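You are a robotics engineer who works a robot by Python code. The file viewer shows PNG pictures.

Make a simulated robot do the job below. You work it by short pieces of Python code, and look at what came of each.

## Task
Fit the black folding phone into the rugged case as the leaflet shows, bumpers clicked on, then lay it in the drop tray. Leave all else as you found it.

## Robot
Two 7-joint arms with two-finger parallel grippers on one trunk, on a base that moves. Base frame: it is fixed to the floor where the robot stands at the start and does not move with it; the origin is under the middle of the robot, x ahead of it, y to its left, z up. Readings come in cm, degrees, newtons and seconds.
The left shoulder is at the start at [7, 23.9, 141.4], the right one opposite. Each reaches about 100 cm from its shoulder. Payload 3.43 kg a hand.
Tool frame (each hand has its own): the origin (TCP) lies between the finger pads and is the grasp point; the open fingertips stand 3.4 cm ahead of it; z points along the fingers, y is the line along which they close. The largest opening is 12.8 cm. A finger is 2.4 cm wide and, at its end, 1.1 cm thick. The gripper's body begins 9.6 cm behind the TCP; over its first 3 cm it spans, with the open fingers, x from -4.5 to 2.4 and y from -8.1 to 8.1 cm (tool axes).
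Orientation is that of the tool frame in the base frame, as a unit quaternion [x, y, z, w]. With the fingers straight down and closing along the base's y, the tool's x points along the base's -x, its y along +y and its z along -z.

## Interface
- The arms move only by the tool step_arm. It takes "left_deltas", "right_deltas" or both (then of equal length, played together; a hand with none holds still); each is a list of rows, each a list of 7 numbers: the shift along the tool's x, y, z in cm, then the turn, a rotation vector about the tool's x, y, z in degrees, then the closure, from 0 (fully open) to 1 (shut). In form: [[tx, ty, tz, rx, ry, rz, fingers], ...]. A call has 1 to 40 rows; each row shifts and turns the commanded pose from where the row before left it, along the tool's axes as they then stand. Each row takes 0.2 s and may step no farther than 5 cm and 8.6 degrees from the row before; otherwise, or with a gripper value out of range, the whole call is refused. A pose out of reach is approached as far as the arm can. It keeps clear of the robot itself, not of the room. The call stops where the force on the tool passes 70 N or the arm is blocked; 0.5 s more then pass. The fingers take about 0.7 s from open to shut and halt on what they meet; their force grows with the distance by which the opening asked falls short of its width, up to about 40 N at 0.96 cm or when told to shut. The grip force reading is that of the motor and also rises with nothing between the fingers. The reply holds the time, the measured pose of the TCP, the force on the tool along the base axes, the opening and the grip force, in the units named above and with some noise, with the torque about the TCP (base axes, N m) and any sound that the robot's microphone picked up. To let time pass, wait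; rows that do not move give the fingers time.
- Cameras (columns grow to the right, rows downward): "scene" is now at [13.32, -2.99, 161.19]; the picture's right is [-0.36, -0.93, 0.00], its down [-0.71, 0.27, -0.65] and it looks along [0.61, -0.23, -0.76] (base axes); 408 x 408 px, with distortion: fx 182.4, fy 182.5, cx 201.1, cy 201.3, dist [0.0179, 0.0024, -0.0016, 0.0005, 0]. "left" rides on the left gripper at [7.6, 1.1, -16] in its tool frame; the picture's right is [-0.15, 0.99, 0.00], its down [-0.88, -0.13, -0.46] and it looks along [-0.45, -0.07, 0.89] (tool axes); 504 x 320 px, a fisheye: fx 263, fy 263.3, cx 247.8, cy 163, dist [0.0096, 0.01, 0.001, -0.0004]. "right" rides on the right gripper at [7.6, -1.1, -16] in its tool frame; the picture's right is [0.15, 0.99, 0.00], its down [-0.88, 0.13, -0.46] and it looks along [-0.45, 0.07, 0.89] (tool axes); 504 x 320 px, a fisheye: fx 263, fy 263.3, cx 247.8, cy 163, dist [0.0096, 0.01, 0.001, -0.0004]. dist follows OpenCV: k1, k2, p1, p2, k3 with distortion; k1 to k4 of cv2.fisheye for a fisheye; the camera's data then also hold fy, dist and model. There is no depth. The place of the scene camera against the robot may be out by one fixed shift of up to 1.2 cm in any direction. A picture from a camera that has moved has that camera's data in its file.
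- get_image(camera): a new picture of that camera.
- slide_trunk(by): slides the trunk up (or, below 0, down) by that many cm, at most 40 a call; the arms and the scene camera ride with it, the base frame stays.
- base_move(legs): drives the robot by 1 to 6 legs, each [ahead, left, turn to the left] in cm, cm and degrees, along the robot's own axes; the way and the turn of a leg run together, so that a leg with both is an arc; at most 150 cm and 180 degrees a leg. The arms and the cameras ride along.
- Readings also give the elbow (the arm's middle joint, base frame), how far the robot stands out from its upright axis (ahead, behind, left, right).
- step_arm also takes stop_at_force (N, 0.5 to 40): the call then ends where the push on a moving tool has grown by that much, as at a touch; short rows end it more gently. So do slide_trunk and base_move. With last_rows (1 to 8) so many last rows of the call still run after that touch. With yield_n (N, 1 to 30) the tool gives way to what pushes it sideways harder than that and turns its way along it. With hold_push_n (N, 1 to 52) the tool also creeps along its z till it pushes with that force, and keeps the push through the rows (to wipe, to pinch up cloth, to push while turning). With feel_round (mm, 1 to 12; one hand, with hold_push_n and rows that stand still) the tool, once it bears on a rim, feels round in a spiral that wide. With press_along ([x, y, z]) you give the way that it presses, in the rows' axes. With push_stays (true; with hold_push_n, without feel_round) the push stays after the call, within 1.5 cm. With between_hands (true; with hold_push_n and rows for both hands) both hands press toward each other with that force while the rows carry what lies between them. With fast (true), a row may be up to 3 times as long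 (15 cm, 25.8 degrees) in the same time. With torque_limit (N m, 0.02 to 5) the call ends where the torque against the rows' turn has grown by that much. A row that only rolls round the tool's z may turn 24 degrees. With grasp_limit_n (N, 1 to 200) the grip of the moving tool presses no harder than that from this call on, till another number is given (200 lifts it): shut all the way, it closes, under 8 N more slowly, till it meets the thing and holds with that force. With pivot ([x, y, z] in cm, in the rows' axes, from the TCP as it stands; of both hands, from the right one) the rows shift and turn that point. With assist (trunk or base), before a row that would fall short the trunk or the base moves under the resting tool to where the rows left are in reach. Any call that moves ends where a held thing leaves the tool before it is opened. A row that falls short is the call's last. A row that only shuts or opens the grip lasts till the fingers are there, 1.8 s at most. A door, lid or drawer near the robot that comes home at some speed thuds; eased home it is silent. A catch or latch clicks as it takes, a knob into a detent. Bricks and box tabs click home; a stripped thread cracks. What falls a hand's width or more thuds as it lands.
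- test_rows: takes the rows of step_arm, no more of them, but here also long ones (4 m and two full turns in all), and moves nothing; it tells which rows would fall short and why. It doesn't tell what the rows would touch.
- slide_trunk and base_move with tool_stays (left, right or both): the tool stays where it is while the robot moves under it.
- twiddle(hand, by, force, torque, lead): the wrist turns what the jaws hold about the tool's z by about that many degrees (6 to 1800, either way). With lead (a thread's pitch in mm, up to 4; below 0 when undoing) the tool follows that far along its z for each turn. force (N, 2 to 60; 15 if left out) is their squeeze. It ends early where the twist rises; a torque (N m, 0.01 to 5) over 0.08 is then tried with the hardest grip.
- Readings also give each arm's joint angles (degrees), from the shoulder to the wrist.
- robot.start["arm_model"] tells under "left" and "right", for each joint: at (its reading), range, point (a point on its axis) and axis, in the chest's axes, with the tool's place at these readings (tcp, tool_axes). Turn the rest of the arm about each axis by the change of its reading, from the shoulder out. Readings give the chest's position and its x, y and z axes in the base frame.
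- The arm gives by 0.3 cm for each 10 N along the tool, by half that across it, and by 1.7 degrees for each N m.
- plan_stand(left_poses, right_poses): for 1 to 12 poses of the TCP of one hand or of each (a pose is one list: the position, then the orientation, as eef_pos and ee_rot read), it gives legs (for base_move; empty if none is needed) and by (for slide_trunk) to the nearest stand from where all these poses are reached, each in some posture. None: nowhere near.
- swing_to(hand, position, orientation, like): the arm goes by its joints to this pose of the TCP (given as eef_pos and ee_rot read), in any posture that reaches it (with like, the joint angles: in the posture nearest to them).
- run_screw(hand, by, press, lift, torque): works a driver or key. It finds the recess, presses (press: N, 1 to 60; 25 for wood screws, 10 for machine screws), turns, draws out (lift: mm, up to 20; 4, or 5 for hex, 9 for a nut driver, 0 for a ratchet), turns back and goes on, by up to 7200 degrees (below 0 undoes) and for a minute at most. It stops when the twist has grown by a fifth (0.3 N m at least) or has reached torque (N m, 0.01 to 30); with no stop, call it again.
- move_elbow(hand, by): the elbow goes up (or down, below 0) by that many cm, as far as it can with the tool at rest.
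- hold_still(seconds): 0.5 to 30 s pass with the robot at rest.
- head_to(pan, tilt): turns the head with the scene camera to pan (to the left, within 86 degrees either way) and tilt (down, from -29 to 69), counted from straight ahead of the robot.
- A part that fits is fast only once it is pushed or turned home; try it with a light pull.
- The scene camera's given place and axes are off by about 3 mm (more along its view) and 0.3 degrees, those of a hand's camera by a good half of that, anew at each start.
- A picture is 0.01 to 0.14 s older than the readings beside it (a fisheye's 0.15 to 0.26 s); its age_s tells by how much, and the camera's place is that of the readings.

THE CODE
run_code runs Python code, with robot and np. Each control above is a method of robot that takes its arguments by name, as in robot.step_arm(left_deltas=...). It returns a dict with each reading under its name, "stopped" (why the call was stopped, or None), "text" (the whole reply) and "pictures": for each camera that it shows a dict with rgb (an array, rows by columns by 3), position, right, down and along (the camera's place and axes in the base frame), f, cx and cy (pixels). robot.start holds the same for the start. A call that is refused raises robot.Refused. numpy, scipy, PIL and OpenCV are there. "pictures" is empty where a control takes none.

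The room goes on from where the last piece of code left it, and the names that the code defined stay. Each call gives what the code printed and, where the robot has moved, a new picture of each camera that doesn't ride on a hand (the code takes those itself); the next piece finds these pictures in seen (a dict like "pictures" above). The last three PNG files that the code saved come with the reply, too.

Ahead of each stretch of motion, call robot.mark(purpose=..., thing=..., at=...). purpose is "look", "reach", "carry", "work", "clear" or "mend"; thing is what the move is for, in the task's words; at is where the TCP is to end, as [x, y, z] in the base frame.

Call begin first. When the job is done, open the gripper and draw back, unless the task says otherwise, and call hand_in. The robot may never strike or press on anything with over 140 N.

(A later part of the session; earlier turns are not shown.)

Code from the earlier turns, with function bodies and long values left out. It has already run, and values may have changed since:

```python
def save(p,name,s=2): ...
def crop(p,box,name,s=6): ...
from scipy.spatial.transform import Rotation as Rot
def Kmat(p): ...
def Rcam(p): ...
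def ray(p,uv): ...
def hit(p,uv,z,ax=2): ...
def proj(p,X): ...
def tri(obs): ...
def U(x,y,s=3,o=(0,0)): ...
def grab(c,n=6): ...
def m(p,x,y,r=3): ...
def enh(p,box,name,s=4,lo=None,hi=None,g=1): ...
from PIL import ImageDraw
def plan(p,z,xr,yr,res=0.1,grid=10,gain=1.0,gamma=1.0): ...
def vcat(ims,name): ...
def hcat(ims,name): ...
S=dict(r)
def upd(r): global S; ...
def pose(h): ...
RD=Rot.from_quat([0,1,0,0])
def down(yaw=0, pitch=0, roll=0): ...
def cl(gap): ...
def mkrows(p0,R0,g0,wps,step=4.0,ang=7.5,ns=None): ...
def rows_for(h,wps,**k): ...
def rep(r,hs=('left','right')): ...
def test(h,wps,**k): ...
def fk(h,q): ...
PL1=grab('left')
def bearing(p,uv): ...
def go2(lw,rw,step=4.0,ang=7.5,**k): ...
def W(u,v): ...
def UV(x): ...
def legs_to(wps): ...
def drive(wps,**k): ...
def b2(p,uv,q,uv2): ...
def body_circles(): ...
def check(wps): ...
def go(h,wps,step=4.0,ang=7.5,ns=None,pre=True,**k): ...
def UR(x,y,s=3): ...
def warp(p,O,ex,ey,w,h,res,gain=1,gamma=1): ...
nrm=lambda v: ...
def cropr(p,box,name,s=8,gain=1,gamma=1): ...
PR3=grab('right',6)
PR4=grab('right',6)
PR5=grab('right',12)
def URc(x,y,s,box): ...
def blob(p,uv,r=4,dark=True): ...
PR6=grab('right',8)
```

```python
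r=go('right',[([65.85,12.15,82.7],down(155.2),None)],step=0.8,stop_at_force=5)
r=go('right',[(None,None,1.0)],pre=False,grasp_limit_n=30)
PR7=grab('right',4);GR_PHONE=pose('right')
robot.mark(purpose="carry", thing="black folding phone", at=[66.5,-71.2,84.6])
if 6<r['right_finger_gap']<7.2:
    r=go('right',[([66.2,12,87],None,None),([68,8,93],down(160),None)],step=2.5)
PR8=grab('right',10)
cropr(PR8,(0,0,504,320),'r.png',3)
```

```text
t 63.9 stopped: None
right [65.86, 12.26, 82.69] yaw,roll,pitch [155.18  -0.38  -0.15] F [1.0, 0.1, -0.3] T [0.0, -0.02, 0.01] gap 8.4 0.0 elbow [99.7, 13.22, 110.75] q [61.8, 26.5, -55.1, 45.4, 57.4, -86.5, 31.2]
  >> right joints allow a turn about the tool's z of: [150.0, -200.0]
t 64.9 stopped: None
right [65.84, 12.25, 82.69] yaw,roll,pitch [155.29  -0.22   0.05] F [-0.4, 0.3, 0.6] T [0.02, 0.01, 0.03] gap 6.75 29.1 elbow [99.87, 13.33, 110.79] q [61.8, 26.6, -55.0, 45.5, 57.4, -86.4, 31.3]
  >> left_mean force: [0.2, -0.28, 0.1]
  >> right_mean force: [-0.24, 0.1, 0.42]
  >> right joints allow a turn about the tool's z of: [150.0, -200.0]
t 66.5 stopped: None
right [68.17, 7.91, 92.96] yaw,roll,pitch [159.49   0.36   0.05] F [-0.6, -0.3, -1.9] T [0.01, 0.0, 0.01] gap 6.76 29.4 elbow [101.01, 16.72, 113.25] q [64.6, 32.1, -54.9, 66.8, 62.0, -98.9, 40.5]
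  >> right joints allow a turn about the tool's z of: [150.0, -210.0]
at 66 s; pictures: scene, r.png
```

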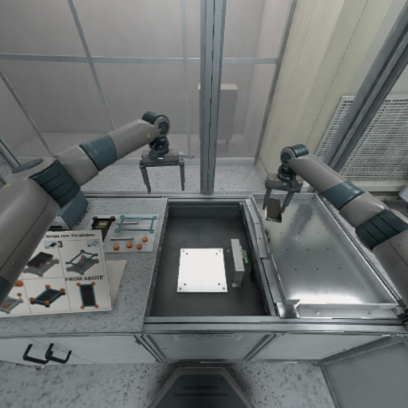

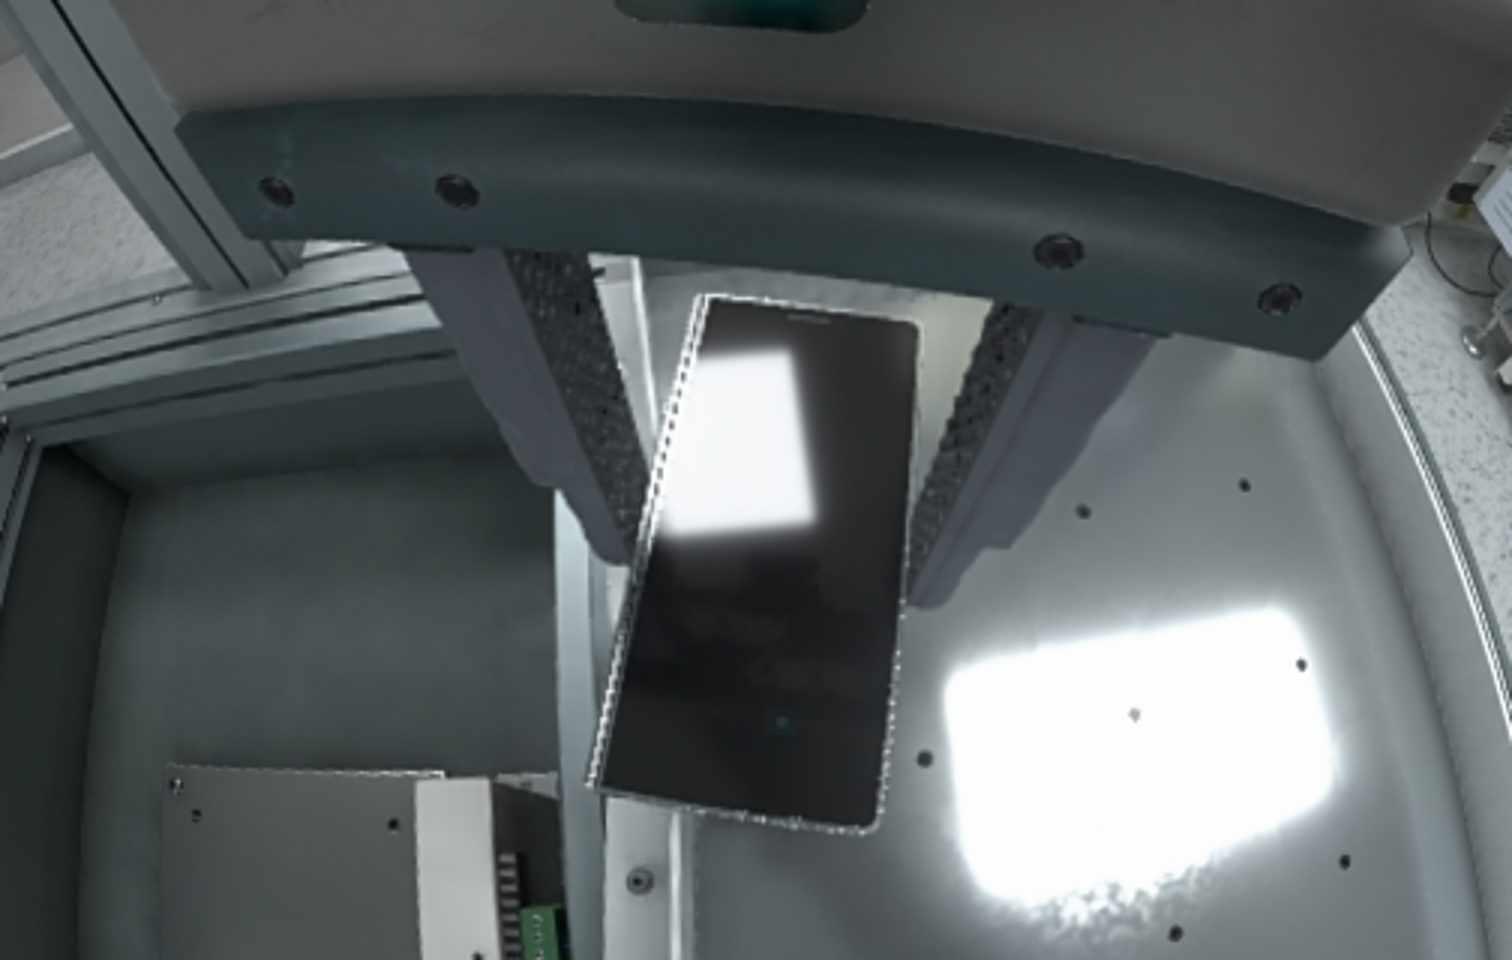

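```python
lw=[([*W(96,-37),104],down(185),None),([*W(103,-59),103],down(200),None),([*W(121,-74),92],down(225),None)]
test('left',lw)
print(robot.plan_stand(right_poses=[[58.3,-74.9,86.4,*down(175).as_quat()],[74.7,-67.5,86.4,*down(228).as_quat()],[63,-54,84,*down(265).as_quat()],[66.5,-71.2,84.6,*down(175).as_quat()]])['text'])
```

```text
every row is in reach
legs: [[-7.5, 37.5, 0.0], [0.0, 0.0, 60.0]]
by: -10.0
at 66 s; pictures: scene
```

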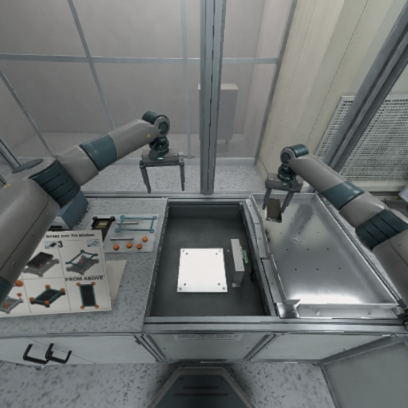

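```python
robot.mark(purpose="carry", thing="black folding phone", at=[66.5,-71.2,84.6])
lw=[([*W(97,-37),102],down(180),None)]
rw=[([*W(73,20),93],down(135),None)]
t=robot.test_rows(left_deltas=rows_for('left',lw,ns=[9]),right_deltas=rows_for('right',rw,ns=[9]))['text'];print(t)
assert 'every row' in t
r=go2(lw,rw)
r=upd(robot.slide_trunk(by=10));rep(r,())
r=drive([(142.5,-43,-135)])
rep(r);print(r['chest position'])
PR9=grab('right',12)
cropr(PR9,(0,0,504,320),'r.png',3)
```

```text
every row is in reach
t 69.7 stopped: None
left [92.99, -46.29, 101.92] yaw,roll,pitch [-179.89   -0.11    0.11] F [-0.1, -1.1, 0.0] T [0.03, 0.0, 0.03] gap 12.81 0.1 elbow [95.09, -79.9, 120.27] q [75.4, 45.5, -75.7, 134.5, -95.1, 99.7, -87.0]
right [74.46, 12.75, 93.18] yaw,roll,pitch [135.08  -0.3   -0.12] F [-0.3, 0.4, -2.2] T [-0.01, 0.0, 0.01] gap 6.76 29.5 elbow [106.71, 22.25, 111.25] q [57.5, 41.3, -48.9, 80.4, 62.6, -102.6, 66.4]
  >> left joints allow a turn about the tool's z of: [80.0, -260.0]
  >> right joints allow a turn about the tool's z of: [110.0, -240.0]
t 71.5 stopped: None
legs [[ 8.36 24.47 44.9 ]]
t 75.0 stopped: stopped in leg 1: the robot was blocked (the scanner: something stands in the base's way); the commanded pose is now the measured one
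  >> stops so far: 1
  >> stopped in leg 1: the robot was blocked (the scanner: something stands in the base's way); the commanded pose is now the measured one
base [137.29, -35.88, -178.3] uv [140.17 -22.07] -172.60000000000002 [74.0, 29.9, 59.9, 59.3]
t 75.0 stopped: stopped in leg 1: the robot was blocked (the scanner: something stands in the base's way); the commanded pose is now the measured one
left [93.74, -56.27, 111.79] yaw,roll,pitch [-172.55   -0.12    0.11] F [0.3, 0.3, 0.4] T [0.02, -0.03, -0.02] gap 12.81 0.1 elbow [100.28, -89.34, 130.47] q [76.0, 45.6, -76.4, 134.6, -94.9, 99.2, -86.9]
right [67.8, 0.11, 103.05] yaw,roll,pitch [142.66  -0.22   0.07] F [-0.5, 0.0, -2.0] T [0.04, 0.01, -0.01] gap 6.76 29.8 elbow [99.03, 13.49, 121.78] q [58.2, 41.7, -50.1, 80.5, 63.4, -102.0, 66.8]
  >> stops so far: 1
  >> stopped in leg 1: the robot was blocked (the scanner: something stands in the base's way); the commanded pose is now the measured one
[136.41, -35.54, 137.49]
at 75 s; pictures: scene, r.png
```

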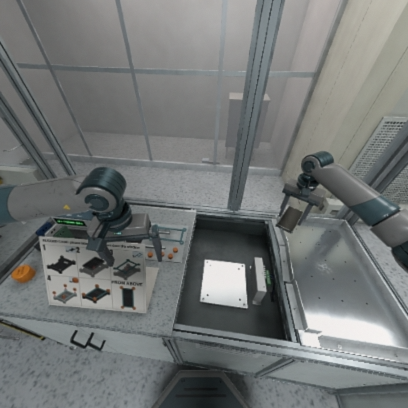

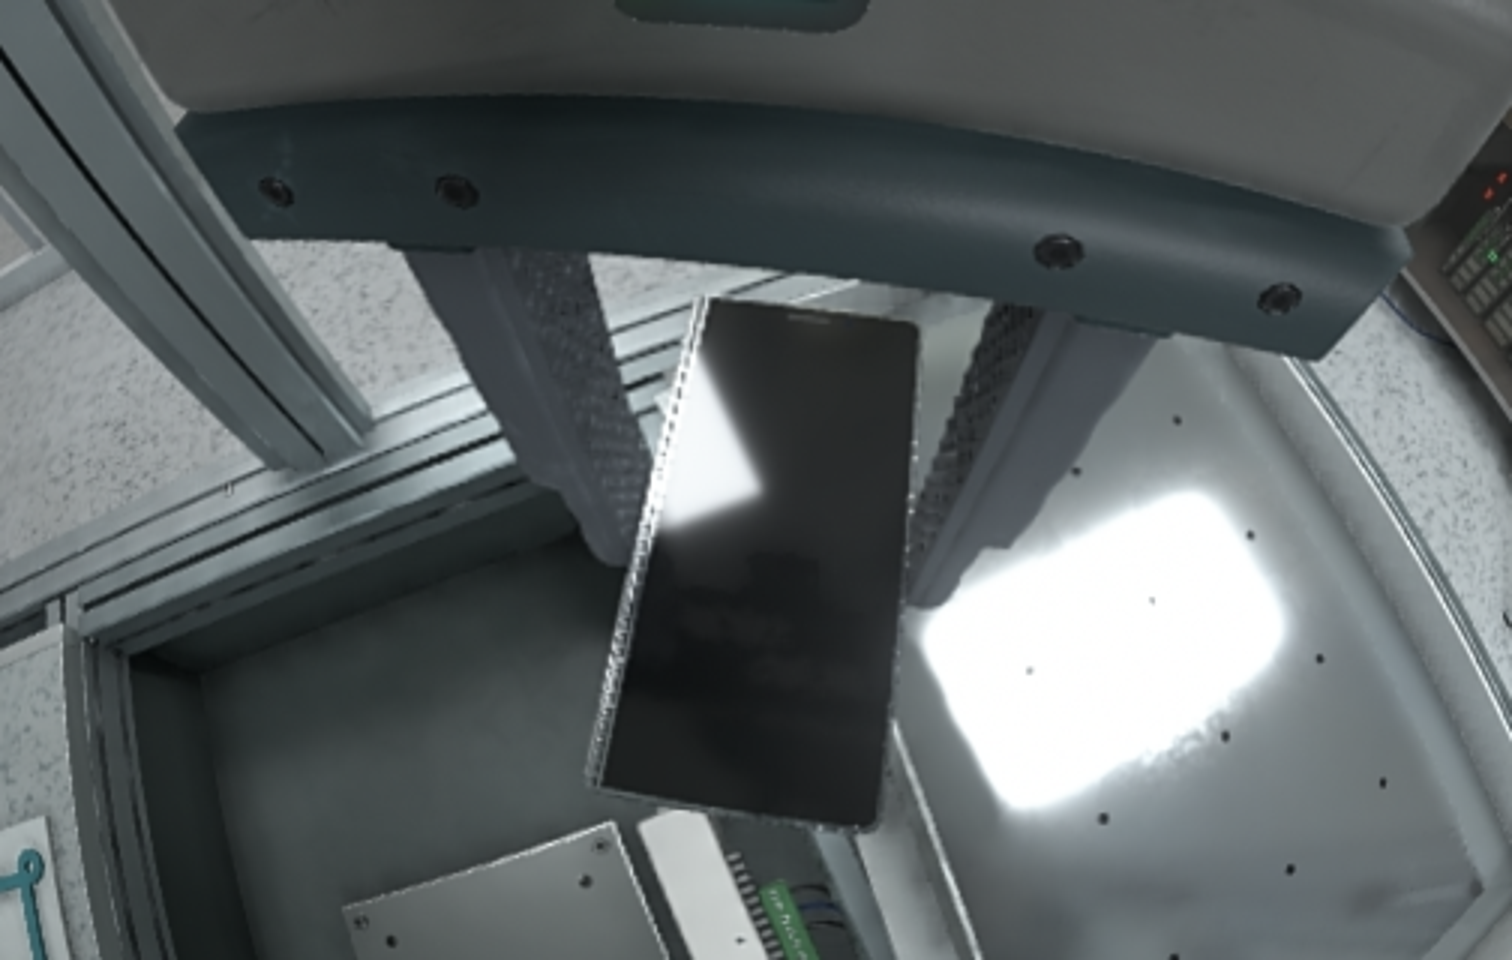

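```python
r=drive([(145,-29,-163),(144,-43,-135)])
rep(r);print(r['chest position'])
PR9=grab('right',12)
cropr(PR9,(0,0,504,320),'r.png',3)
```

```text
legs [[-3.25  7.81  9.6 ]
 [ 8.15 11.6  28.  ]]
t 78.3 stopped: None
  >> stops so far: 1
base [138.98, -57.13, -140.7] uv [143.97 -43.04] -135.0 [73.9, 29.9, 59.9, 59.3]
t 78.3 stopped: None
left [116.95, -99.61, 111.86] yaw,roll,pitch [-134.97    0.     -0.  ] F [-0.1, -0.2, 1.4] T [0.01, 0.01, -0.01] gap 12.81 0.1 elbow [142.14, -121.4, 130.6] q [76.0, 45.6, -76.4, 134.6, -94.9, 99.2, -86.9]
right [62.27, -70.74, 103.11] yaw,roll,pitch [-179.66   -0.23   -0.  ] F [-0.1, -0.2, -2.8] T [0.0, -0.02, -0.03] gap 6.76 29.4 elbow [78.24, -41.3, 121.52] q [58.2, 41.7, -50.0, 80.5, 63.4, -102.0, 66.8]
  >> stops so far: 1
[138.15, -57.04, 137.52]
at 78 s; pictures: scene, r.png
```

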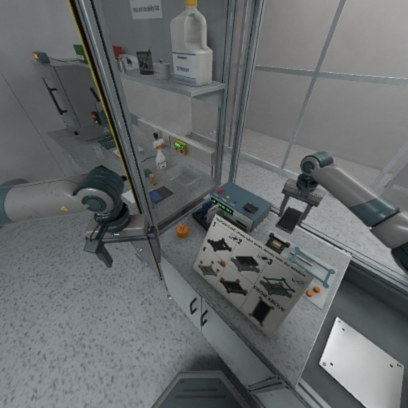

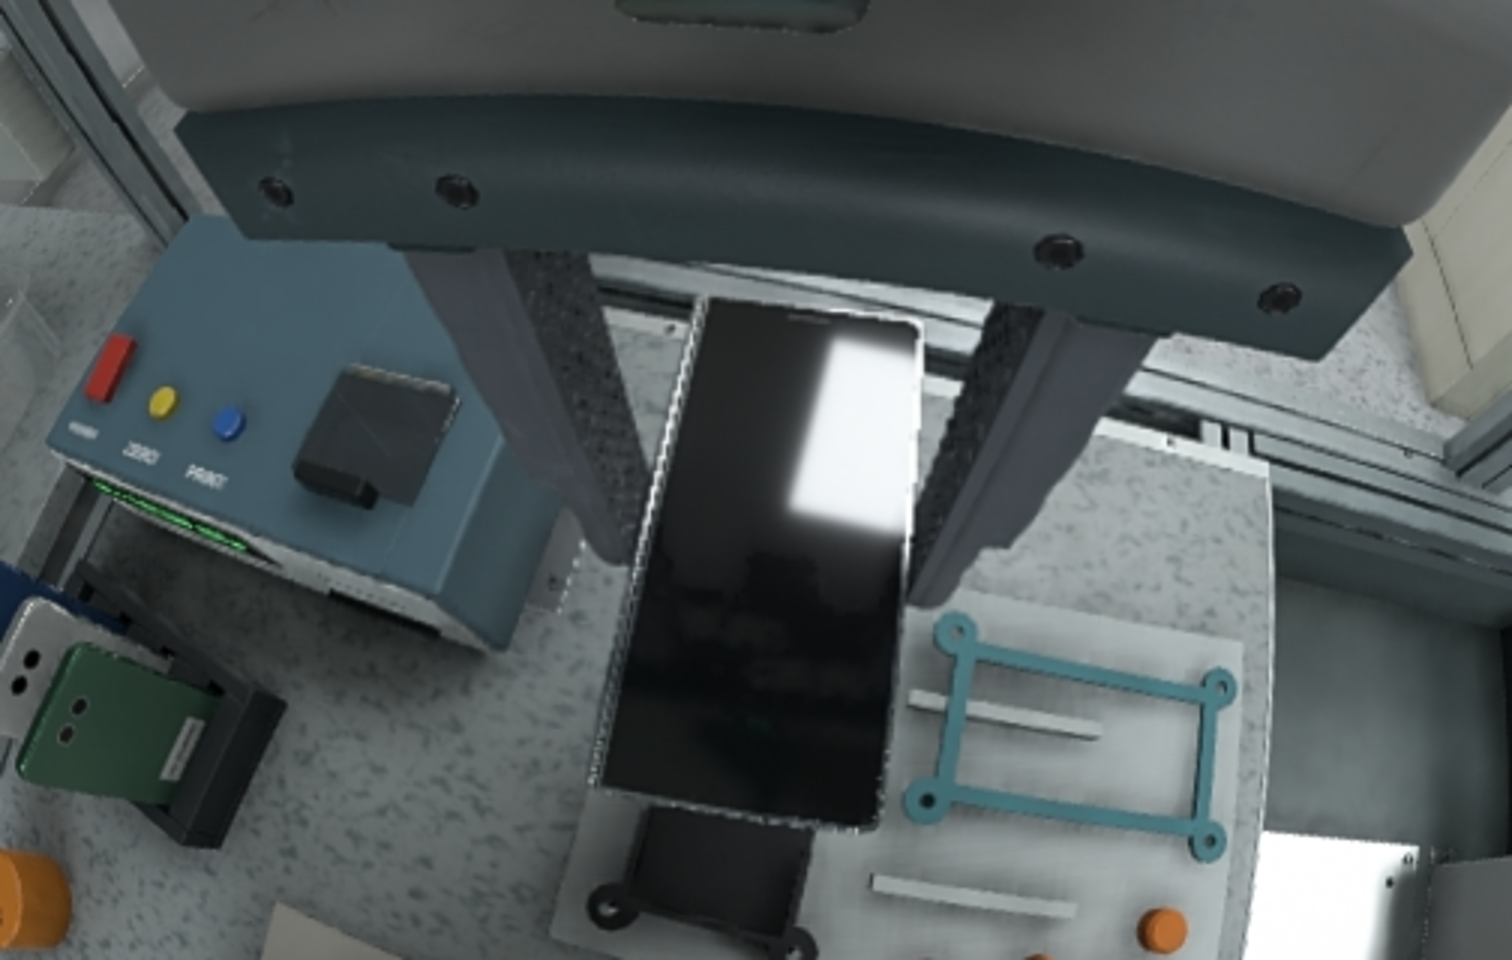

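```python
for z in (82.3,): print(hit(PR9,UR(612,907),z),hit(PR9,UR(793,950),z))
r=go('right',[([66.2,-71.3,91],down(176),None),([66.4,-71.35,87.8],None,None)],step=3)
PR10=grab('right',12)
cropr(PR10,(0,0,504,320),'r.png',3,1.2,.7)
plan(PR10,82.3,(55,79),(-83,-59),0.024,grid=2,gain=1.3,gamma=.6).save('a.png')
```

```text
[ 73.72 -76.04  82.3 ] [ 74.26 -67.78  82.3 ]
t 80.3 stopped: None
right [66.37, -71.45, 88.02] yaw,roll,pitch [175.87  -0.11   0.12] F [-0.3, -1.0, -2.6] T [-0.02, -0.03, -0.01] gap 6.76 29.2 elbow [82.02, -40.98, 114.35] q [45.7, 37.8, -51.7, 77.6, 55.5, -89.1, 71.8]
  >> right joints allow a turn about the tool's z of: [170.0, -250.0]
  >> stops so far: 1
at 80 s; pictures: scene, r.png, a.png
```

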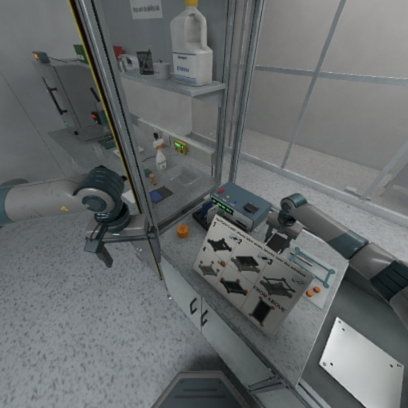

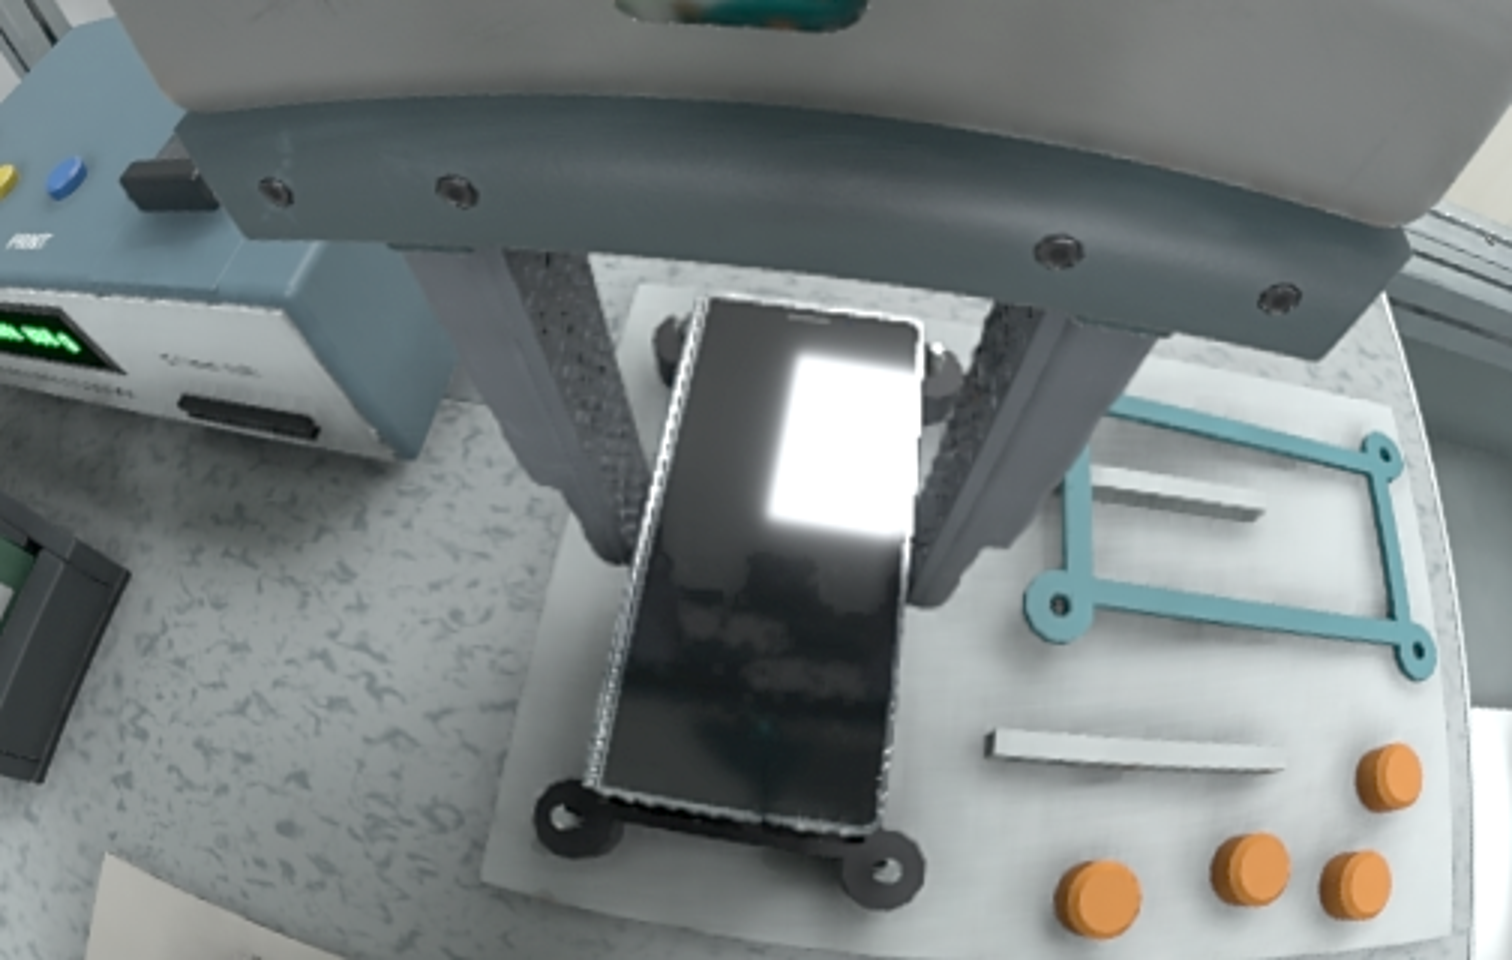

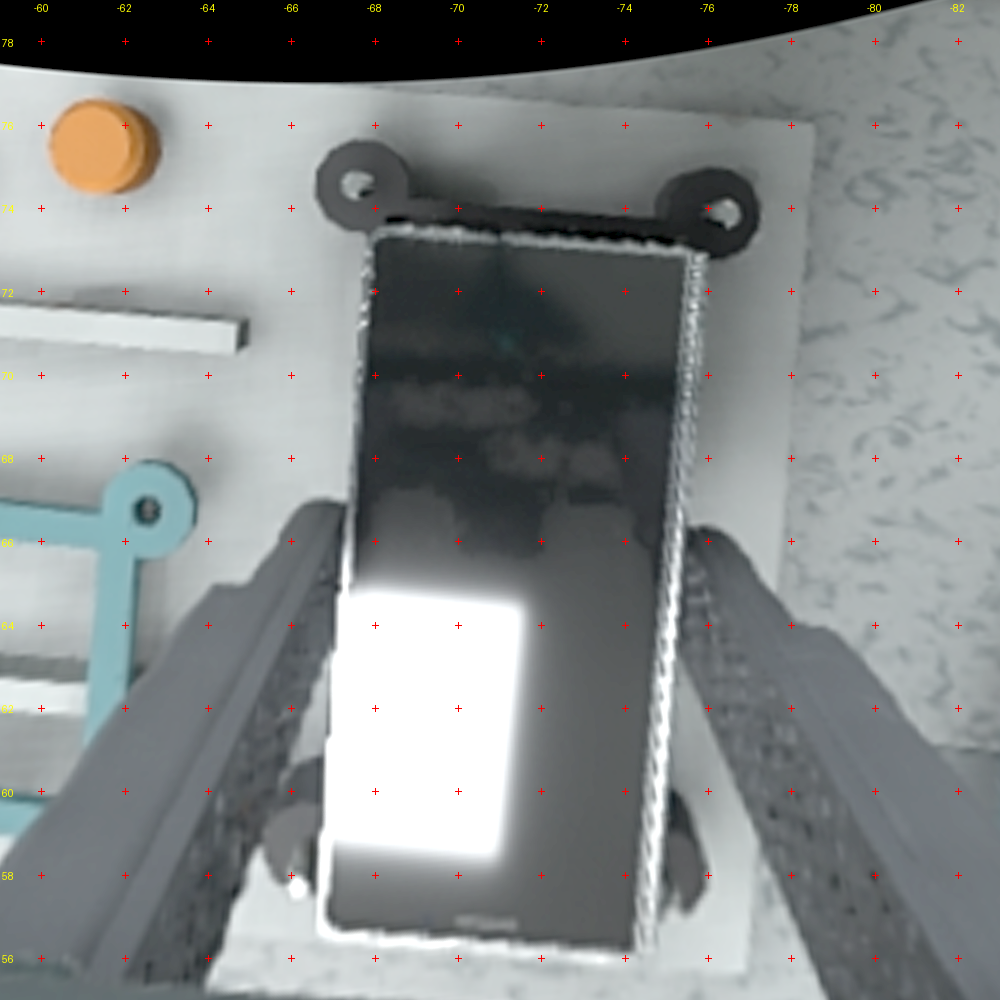

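```python
r=go('right',[([66.42,-71.5,86.6],down(175.6),None)],step=0.7,stop_at_force=5)
PR11=grab('right',12)
def outline(im,xr,yr,res,pts,col=(0,255,0),closed=True):
    d=ImageDraw.Draw(im);q=[((yr[1]-y)/res,(xr[1]-x)/res) for x,y in pts];d.line(q+q[:1]*closed,fill=col);return im
def circ(c,r): return [(c[0]+r*np.cos(a),c[1]+r*np.sin(a)) for a in np.linspace(0,2*np.pi,40)]
def casept(C,a,b):
    t=np.radians(C[2]);return np.array([C[0]+a*np.cos(t)-b*np.sin(t),C[1]+a*np.sin(t)+b*np.cos(t)])
CASE=(66.29,-71.285,175.43);PA,PB=7.95,4.215
xr,yr,res=(55,79),(-79,-63),0.024
a=plan(PR11,82.3,xr,yr,res,grid=2,gain=1.3,gamma=.6)
for sa in (1,-1):
    for sb in (1,-1): outline(a,xr,yr,res,circ(casept(CASE,sa*PA,sb*PB),1.1))
b=plan(PR11,S['right_eef_pos'][2]-2.29,xr,yr,res,grid=2,gain=1.3,gamma=.6)
outline(b,xr,yr,res,[casept(CASE,sa*7.18,sb*3.43) for sa,sb in ((1,1),(1,-1),(-1,-1),(-1,1))])
hcat([a,b],'a.png')
```

```text
t 82.0 stopped: None
right [66.33, -71.45, 86.55] yaw,roll,pitch [175.87  -0.11   0.12] F [0.3, 0.0, -2.0] T [0.0, 0.02, 0.04] gap 6.76 29.3 elbow [82.44, -41.07, 114.06] q [45.6, 37.5, -53.1, 75.9, 55.6, -87.0, 71.4]
  >> right joints allow a turn about the tool's z of: [170.0, -250.0]
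  >> stops so far: 1
at 82 s; pictures: scene, a.png
```

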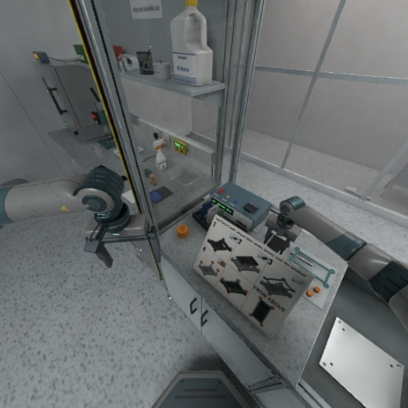

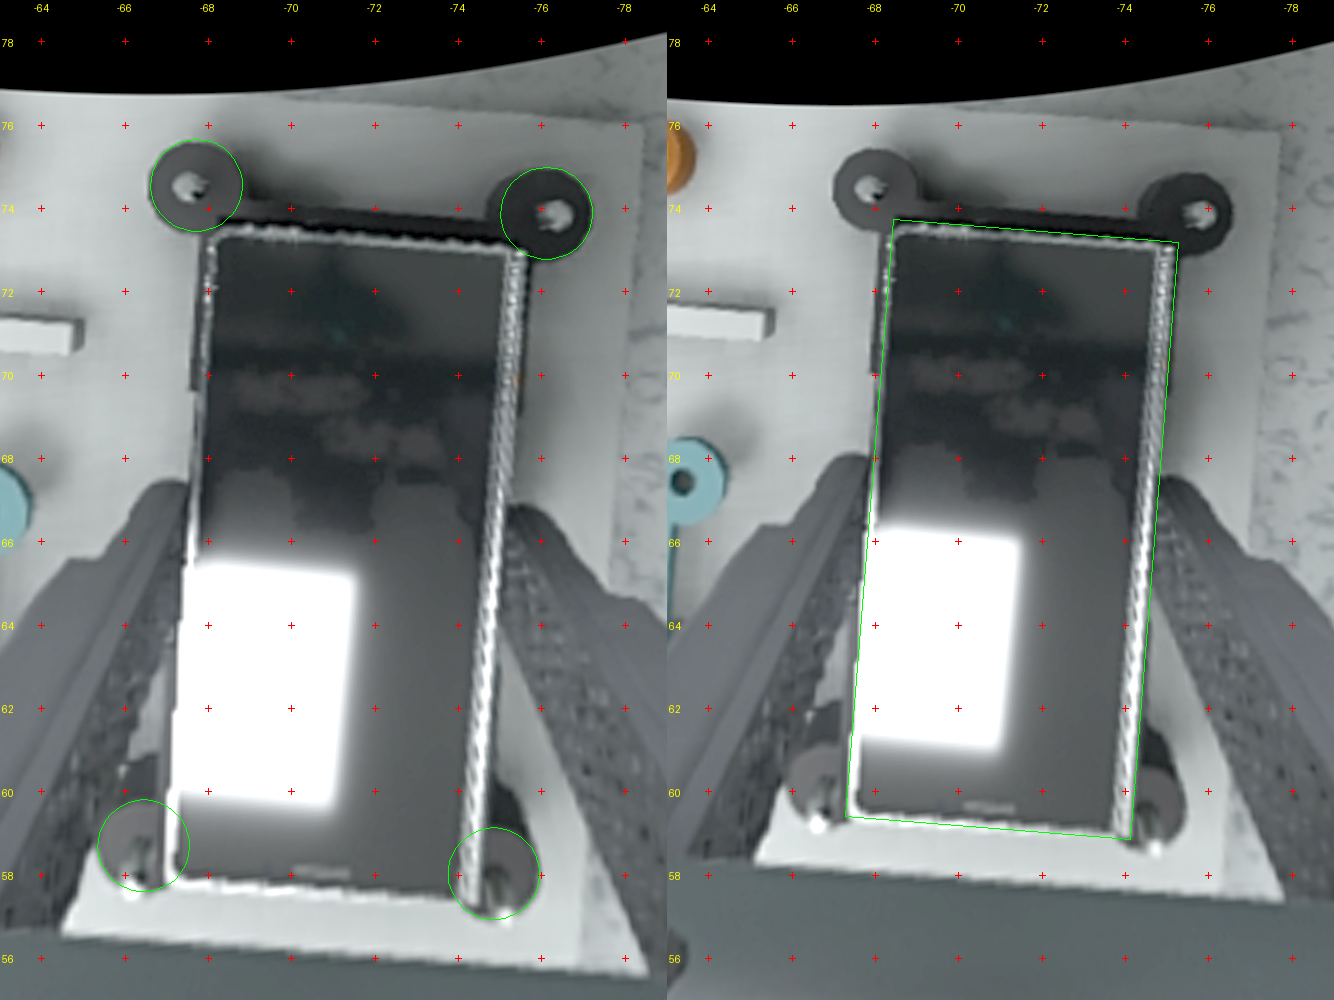

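```python
r=go('right',[([66.40,-71.47,84.0],down(175.7),None)],step=0.2,stop_at_force=6)
PR12=grab('right',12)
a=plan(PR12,82.3,xr,yr,res,grid=2,gain=1.3,gamma=.6)
for sa in (1,-1):
    for sb in (1,-1): outline(a,xr,yr,res,circ(casept(CASE,sa*PA,sb*PB),1.1))
a.save('a.png')
```

```text
t 85.0 stopped: stopped in row 12 (right hand): the force on the tool changed by as much as was asked; the commanded pose now lies on the row's line, as far along as the tool got
right [66.35, -71.57, 84.65] yaw,roll,pitch [175.41  -0.11   0.12] F [0.1, -0.1, -2.0] T [0.01, 0.0, 0.03] gap 6.76 29.2 elbow [82.39, -41.72, 113.66] q [44.7, 36.4, -53.2, 73.5, 54.7, -85.2, 70.8]
  >> right joints allow a turn about the tool's z of: [170.0, -250.0]
  >> stops so far: 1
  >> stopped in row 12 (right hand): the force on the tool changed by as much as was asked; the commanded pose now lies on the row's line, as far along as the tool got
at 85 s; pictures: scene, a.png
```

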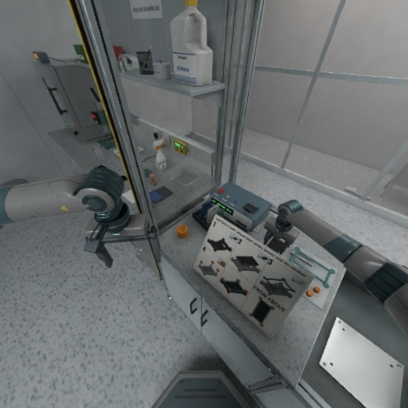

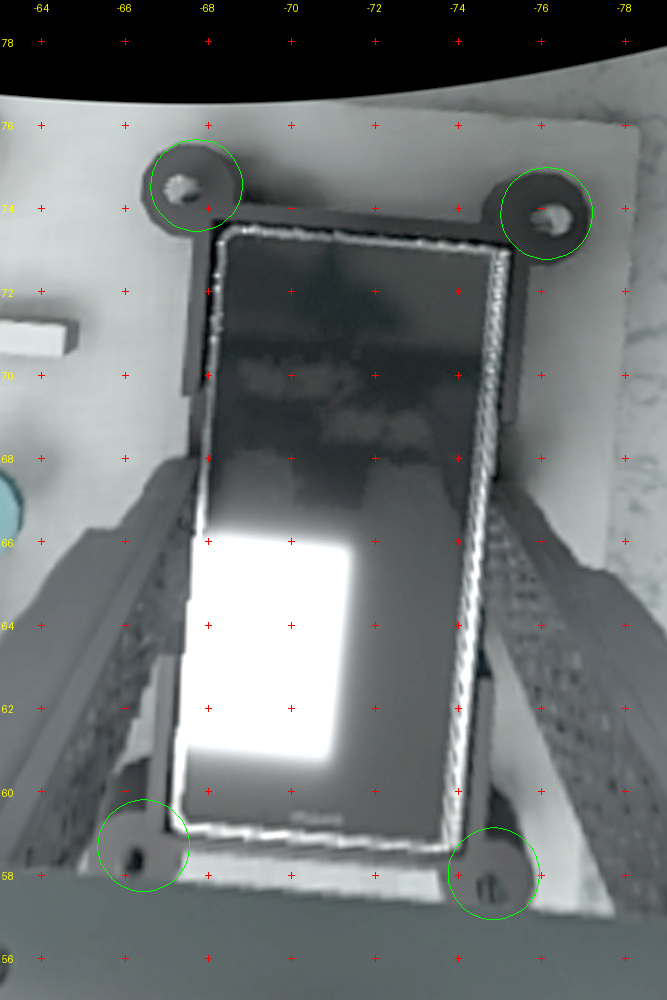

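```python
robot.mark(purpose="clear", thing="black folding phone", at=[66.35,-71.5,89.5])
r=go('right',[(None,None,cl(8.6))],pre=False)
robot.mark(purpose="reach", thing="frame of the rugged case", at=[63.4,-54.6,84.0])
r=go('right',[([66.35,-71.55,89.5],None,cl(9.0))],step=2.5)
PR13=grab('right',12)
r=go('right',[([63.4,-54.2,88.5],down(264.6),cl(9.6))])
PR14=grab('right',12)
cropr(PR13,(0,0,504,320),'r.png',3,1.2,.7)
cropr(PR14,(0,0,504,320),'r2.png',3,1.2,.7)
```

```text
t 85.5 stopped: None
right [66.3, -71.53, 84.66] yaw,roll,pitch [175.41   0.22  -0.24] F [0.0, 0.6, 0.9] T [0.02, 0.02, -0.03] gap 8.6 0.1 elbow [82.39, -41.72, 113.66] q [44.6, 36.4, -52.9, 73.2, 55.2, -85.0, 70.3]
  >> left_mean force: [0.34, -0.32, -0.14]
  >> right_mean force: [0.15, -0.26, -0.47]
  >> right joints allow a turn about the tool's z of: [170.0, -250.0]
  >> stops so far: 1
t 86.6 stopped: None
right [66.46, -71.61, 89.47] yaw,roll,pitch [175.41   0.22  -0.35] F [0.5, 0.3, -0.5] T [-0.01, 0.02, 0.0] gap 8.96 0.0 elbow [81.53, -40.99, 114.65] q [46.6, 38.3, -51.4, 78.8, 56.8, -90.4, 72.8]
  >> right joints allow a turn about the tool's z of: [170.0, -250.0]
  >> stops so far: 1
t 89.7 stopped: None
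right [63.32, -53.87, 88.43] yaw,roll,pitch [-95.43  -0.17  -0.15] F [0.2, -0.2, 0.6] T [-0.02, -0.02, 0.0] gap 9.59 0.1 elbow [82.22, -26.61, 120.97] q [43.1, 59.5, -59.4, 85.4, 68.5, -77.0, -23.1]
  >> right joints allow a turn about the tool's z of: [200.0, -150.0]
  >> stops so far: 1
at 90 s; pictures: scene, r.png, r2.png
```

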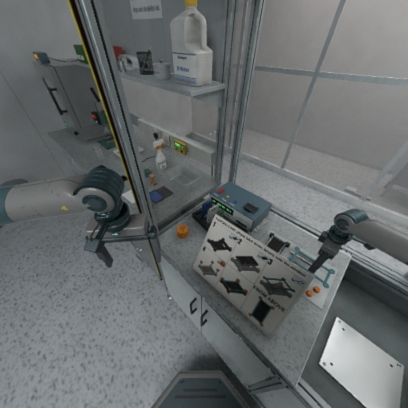

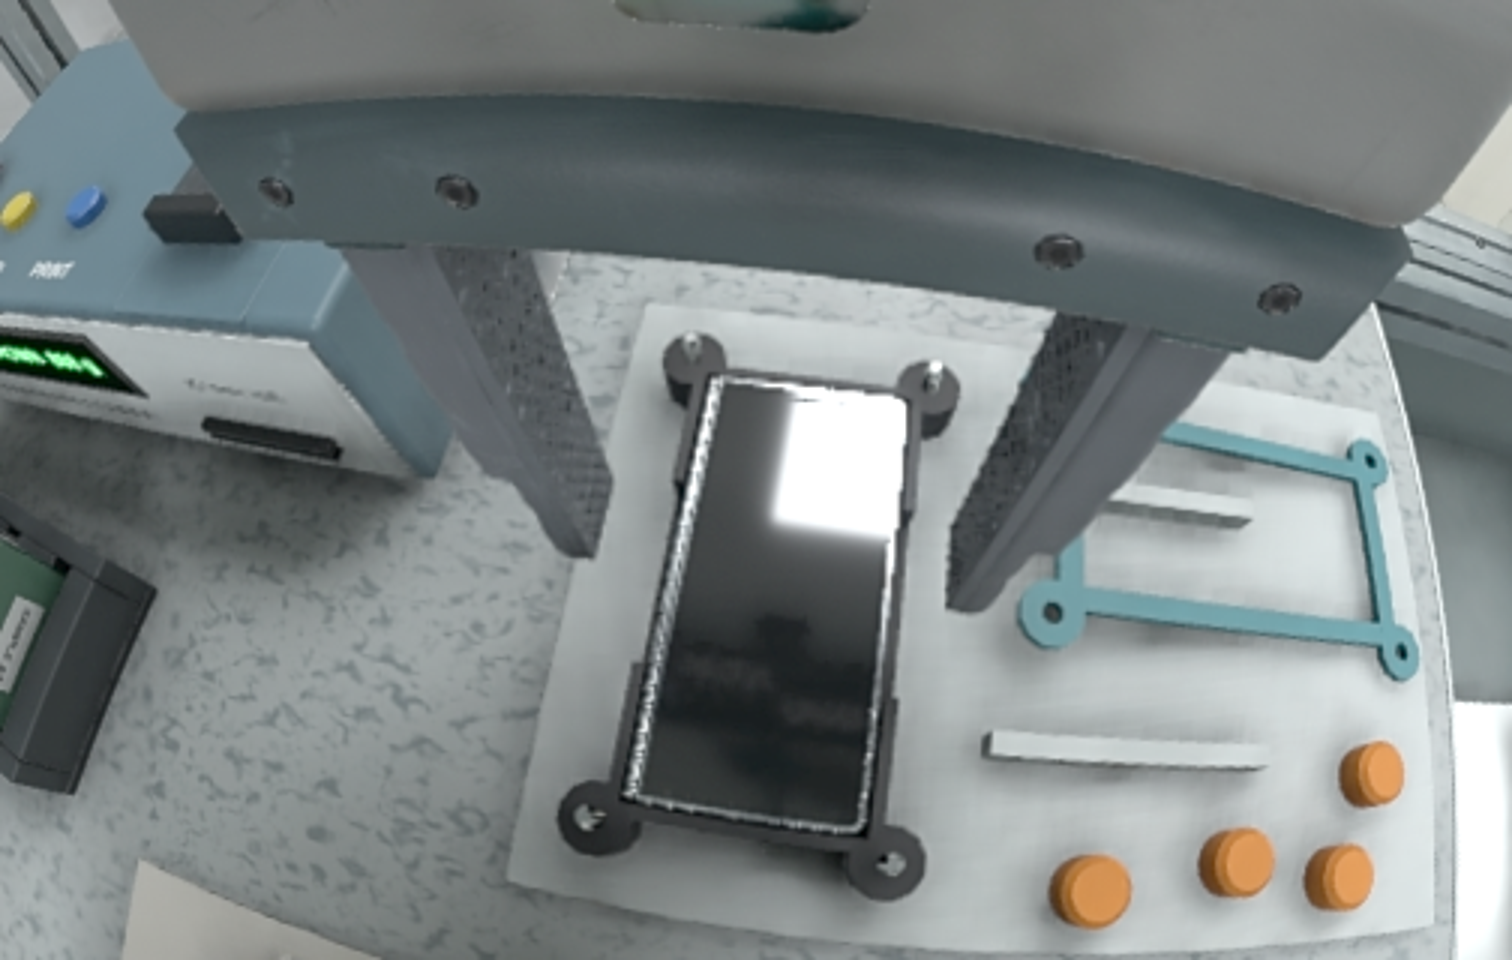

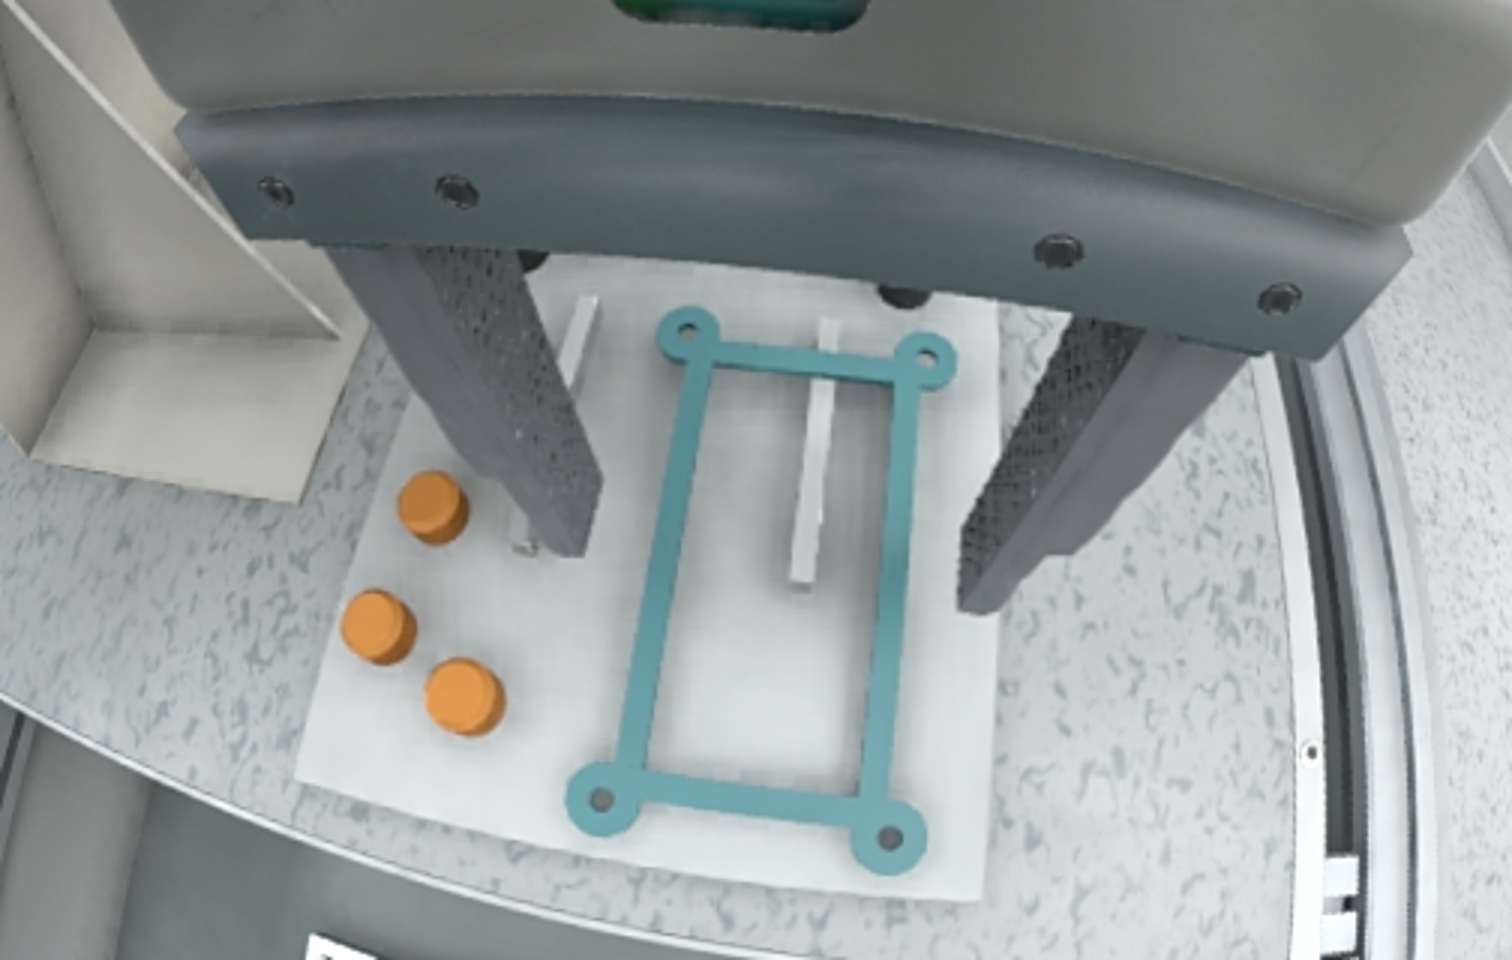

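```python
from scipy.optimize import least_squares
OB={'A':[(PR9,(928,801)),(PR10,(1060,605)),(PR13,(1053,613)),(PR14,(688,331))],
'B':[(PR9,(1207,842)),(PR10,(1419,651)),(PR13,(1402,652)),(PR14,(602,799))],
'C':[(PR9,(1218,688)),(PR10,(1386,455)),(PR13,(1370,461)),(PR14,(890,838))],
'D':[(PR9,(956,633)),(PR14,(927,358))],
'm-+':[(PR9,(1243,643)),(PR10,(1390,407)),(PR13,(1376,414)),(PR14,(981,900))],
'm++':[(PR14,(296,778)),(PR13,(1433,921))],
'lb':[(PR9,(275,904)),(PR10,(107,854)),(PR13,(143,860))],
'b2':[(PR10,(1259,870)),(PR13,(1245,862)),(PR14,(428,501))],
'b3':[(PR10,(1364,884)),(PR13,(1347,876)),(PR14,(372,622))],
'b4':[(PR9,(1166,930)),(PR10,(1397,777)),(PR13,(1379,773)),(PR14,(460,694))]}
pT,RT=pose('right')
Rct=RT.inv().as_matrix()@Rcam(PR14);tct=RT.inv().apply(PR14['position']-pT);print(Rct,tct)
# nominal mount
al=nrm([-7.6,1.1,15.0]);rt=nrm([1.1,7.6,0]);dn=np.cross(al,rt);RCT=np.array([rt,dn,al]).T;TCT=np.array([7.6,-1.1,-16.0]);print(RCT.round(4).tolist(),Rct.round(4).tolist())
def fix(p,c):
    q=dict(p);R=Rcam(p);Rt=R@RCT.T
    q['position']=p['position']+Rt@c[:3];R2=R@Rot.from_rotvec(np.radians(c[3:6])).as_matrix()
    q['right'],q['down'],q['along']=R2.T;return q
PT=dict(PR14);PT['position']=TCT;PT['right'],PT['down'],PT['along']=RCT.T
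FT=[((1.2,4.795,3.4),(584,556)),((-1.2,4.795,3.4),(604,481)),((1.2,-4.795,3.4),(958,607)),((-1.2,-4.795,3.4),(962,530))]
print('tips in tool',[hit(PT,UR(*u),3.4) for _,u in FT])
names=list(OB);X0=np.array([tri([(p,UR(*u)) for p,u in OB[n]])[0] for n in names])
def resid(v):
    c=v[:6];X=v[6:].reshape(-1,3);o=[c[:3]/0.2,c[3:]/0.2]
    for n,x in zip(names,X):
        for p,u in OB[n]: o.append((proj(fix(p,c),x)-UR(*u))/0.8)
    for x,u in FT: o.append((proj(fix(PT,c),x)-UR(*u))/1.0)
    return np.concatenate(o)
sol=least_squares(resid,np.r_[np.zeros(6),X0.ravel()]);CAL=sol.x[:6];print('cal',CAL,np.sqrt(np.mean(sol.fun**2)))
PTS=dict(zip(names,sol.x[6:].reshape(-1,3)))
for n,x0 in zip(names,X0):print(n,PTS[n],x0)
print([np.linalg.norm(PTS[a]-PTS[b]).round(2) for a,b in ('AB','DC','AD','BC')])
print('tips in tool',[hit(fix(PT,CAL),UR(*u),3.4) for _,u in FT])
```

```text
[[ 0.15 -0.88 -0.45]
 [ 0.99  0.13  0.07]
 [-0.   -0.46  0.89]] [  7.42  -1.29 -16.18]
[[0.1432, -0.881, -0.451], [0.9897, 0.1275, 0.0653], [0.0, -0.4557, 0.8901]] [[0.1488, -0.8795, -0.452], [0.9889, 0.1323, 0.0682], [-0.0001, -0.4571, 0.8894]]
tips in tool [array([1.05, 4.77, 3.4 ]), array([-1.21,  4.74,  3.4 ]), array([ 1.05, -5.19,  3.4 ]), array([-1.15, -5.19,  3.4 ])]
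cal [-0.17  0.28  0.43  0.12  0.05 -0.35] 0.6978448364879676
A [ 66.66 -62.94  82.19] [ 66.69 -62.71  82.57]
B [ 67.78 -47.41  81.01] [ 67.93 -47.2   81.34]
C [ 59.48 -46.82  81.  ] [ 59.64 -46.57  81.4 ]
D [ 58.37 -62.34  82.23] [ 58.29 -62.1   82.7 ]
m-+ [ 56.62 -44.92  80.46] [ 56.79 -44.63  80.87]
m++ [ 78.32 -46.4   80.42] [ 78.45 -46.28  80.68]
lb [ 79.09 -94.29  79.96] [ 79.11 -94.28  80.24]
b2 [ 74.84 -56.13  81.63] [ 74.93 -56.02  82.03]
b3 [ 75.82 -51.8   81.64] [ 75.95 -51.68  82.  ]
b4 [ 72.36 -49.93  81.58] [ 72.49 -49.76  81.92]
[np.float64(15.61), np.float64(15.61), np.float64(8.31), np.float64(8.32)]
tips in tool [array([1.1 , 4.91, 3.4 ]), array([-1.1 ,  4.89,  3.4 ]), array([ 1.04, -4.83,  3.4 ]), array([-1.11, -4.82,  3.4 ])]
at 90 s; pictures: none, as the robot has not moved
```

```python
for i in range(5):
    g=robot.get_image(camera='right');p=g['pictures']['right']
    if i==0: print(g['text'])
    print(p['position'],np.round(p['along'],4).tolist(),np.round(p['right'],4).tolist())
print(S['right_eef_pos'],S['right_ee_rot'])
for p,t in ((PR3,[96.67, -19.47, 105.88]),(PR5,[67.87, 12.01, 90.56]),(PR6,[65.73, 12.37, 84.16]),(PR9,[62.27, -70.74, 103.11]),(PR10,[66.37, -71.45, 88.02]),(PR11,[66.33, -71.45, 86.55]),(PR12,[66.35, -71.57, 84.65]),(PR13,[66.46, -71.61, 89.47]),(PR14,[63.32, -53.87, 88.43])):
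    Rt=Rcam(p)@RCT.T;print(Rt.T@(p['position']-t),(Rot.from_matrix(Rt)*RD.inv()).as_euler('ZXY',degrees=True))
```

```text
taken
[ 62.78 -46.41 104.63] [0.0227, -0.4538, -0.8908] [0.9985, 0.0546, -0.0024]
[ 62.78 -46.41 104.63] [0.0227, -0.4538, -0.8908] [0.9985, 0.0546, -0.0024]
[ 62.78 -46.41 104.63] [0.0227, -0.4538, -0.8908] [0.9985, 0.0546, -0.0024]
[ 62.78 -46.41 104.63] [0.0227, -0.4538, -0.8908] [0.9985, 0.0546, -0.0024]
[ 62.78 -46.41 104.63] [0.0227, -0.4538, -0.8908] [0.9985, 0.0546, -0.0024]
[63.32, -53.87, 88.43] [0.74, 0.673, 0.0, -0.002]
[  7.52  -0.92 -15.97] [168.15  -0.16   0.12]
[  7.67  -0.94 -16.19] [159.41  -0.03   0.44]
[  7.42  -1.15 -16.17] [155.37  -0.09  -0.44]
[  7.31  -0.94 -16.03] [-179.58   -0.21   -0.04]
[  7.57  -1.12 -16.1 ] [176.09  -0.19  -0.06]
[  7.57  -1.11 -15.95] [176.18  -0.11  -0.12]
[  7.49  -1.29 -16.17] [175.55  -0.18  -0.05]
[  7.53  -1.01 -15.99] [175.6    0.24   0.37]
[  7.4   -1.24 -16.19] [-95.11  -0.15   0.07]
at 90 s; pictures: none, as the robot has not moved
```

```python
def gr(n=8): return fix(grab('right',n),CAL)
r=go('right',[([63.03,-55.35,85.6],down(265.9,4.5),None)],step=1.6)
r=go('right',[([63.03,-55.48,84.1],down(265.9,4.5),None)],step=0.5,stop_at_force=5)
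PR15=gr()
cropr(PR15,(0,0,504,320),'r.png',3,1.0,1)
plan(PR15,81.3,(55,72),(-66,-44),0.024,grid=2).save('a.png')
```

```text
t 90.9 stopped: None
right [62.86, -55.45, 85.8] yaw,roll,pitch [-93.9   -0.09   4.46] F [-0.3, 0.1, 0.0] T [0.01, -0.03, 0.06] gap 9.59 0.1 elbow [82.36, -27.14, 119.6] q [40.7, 57.9, -58.5, 82.2, 69.2, -70.6, -27.0]
  >> right joints allow a turn about the tool's z of: [290.0, -140.0]
  >> stops so far: 1
t 92.2 stopped: None
right [63.27, -55.43, 84.08] yaw,roll,pitch [-93.9   -0.17   4.55] F [-0.4, 0.0, -0.2] T [-0.02, 0.0, 0.01] gap 9.59 0.0 elbow [82.55, -27.59, 118.72] q [39.7, 56.9, -58.8, 80.9, 68.5, -69.2, -27.3]
  >> right joints allow a turn about the tool's z of: [290.0, -140.0]
  >> stops so far: 1
at 92 s; pictures: scene, r.png, a.png
```

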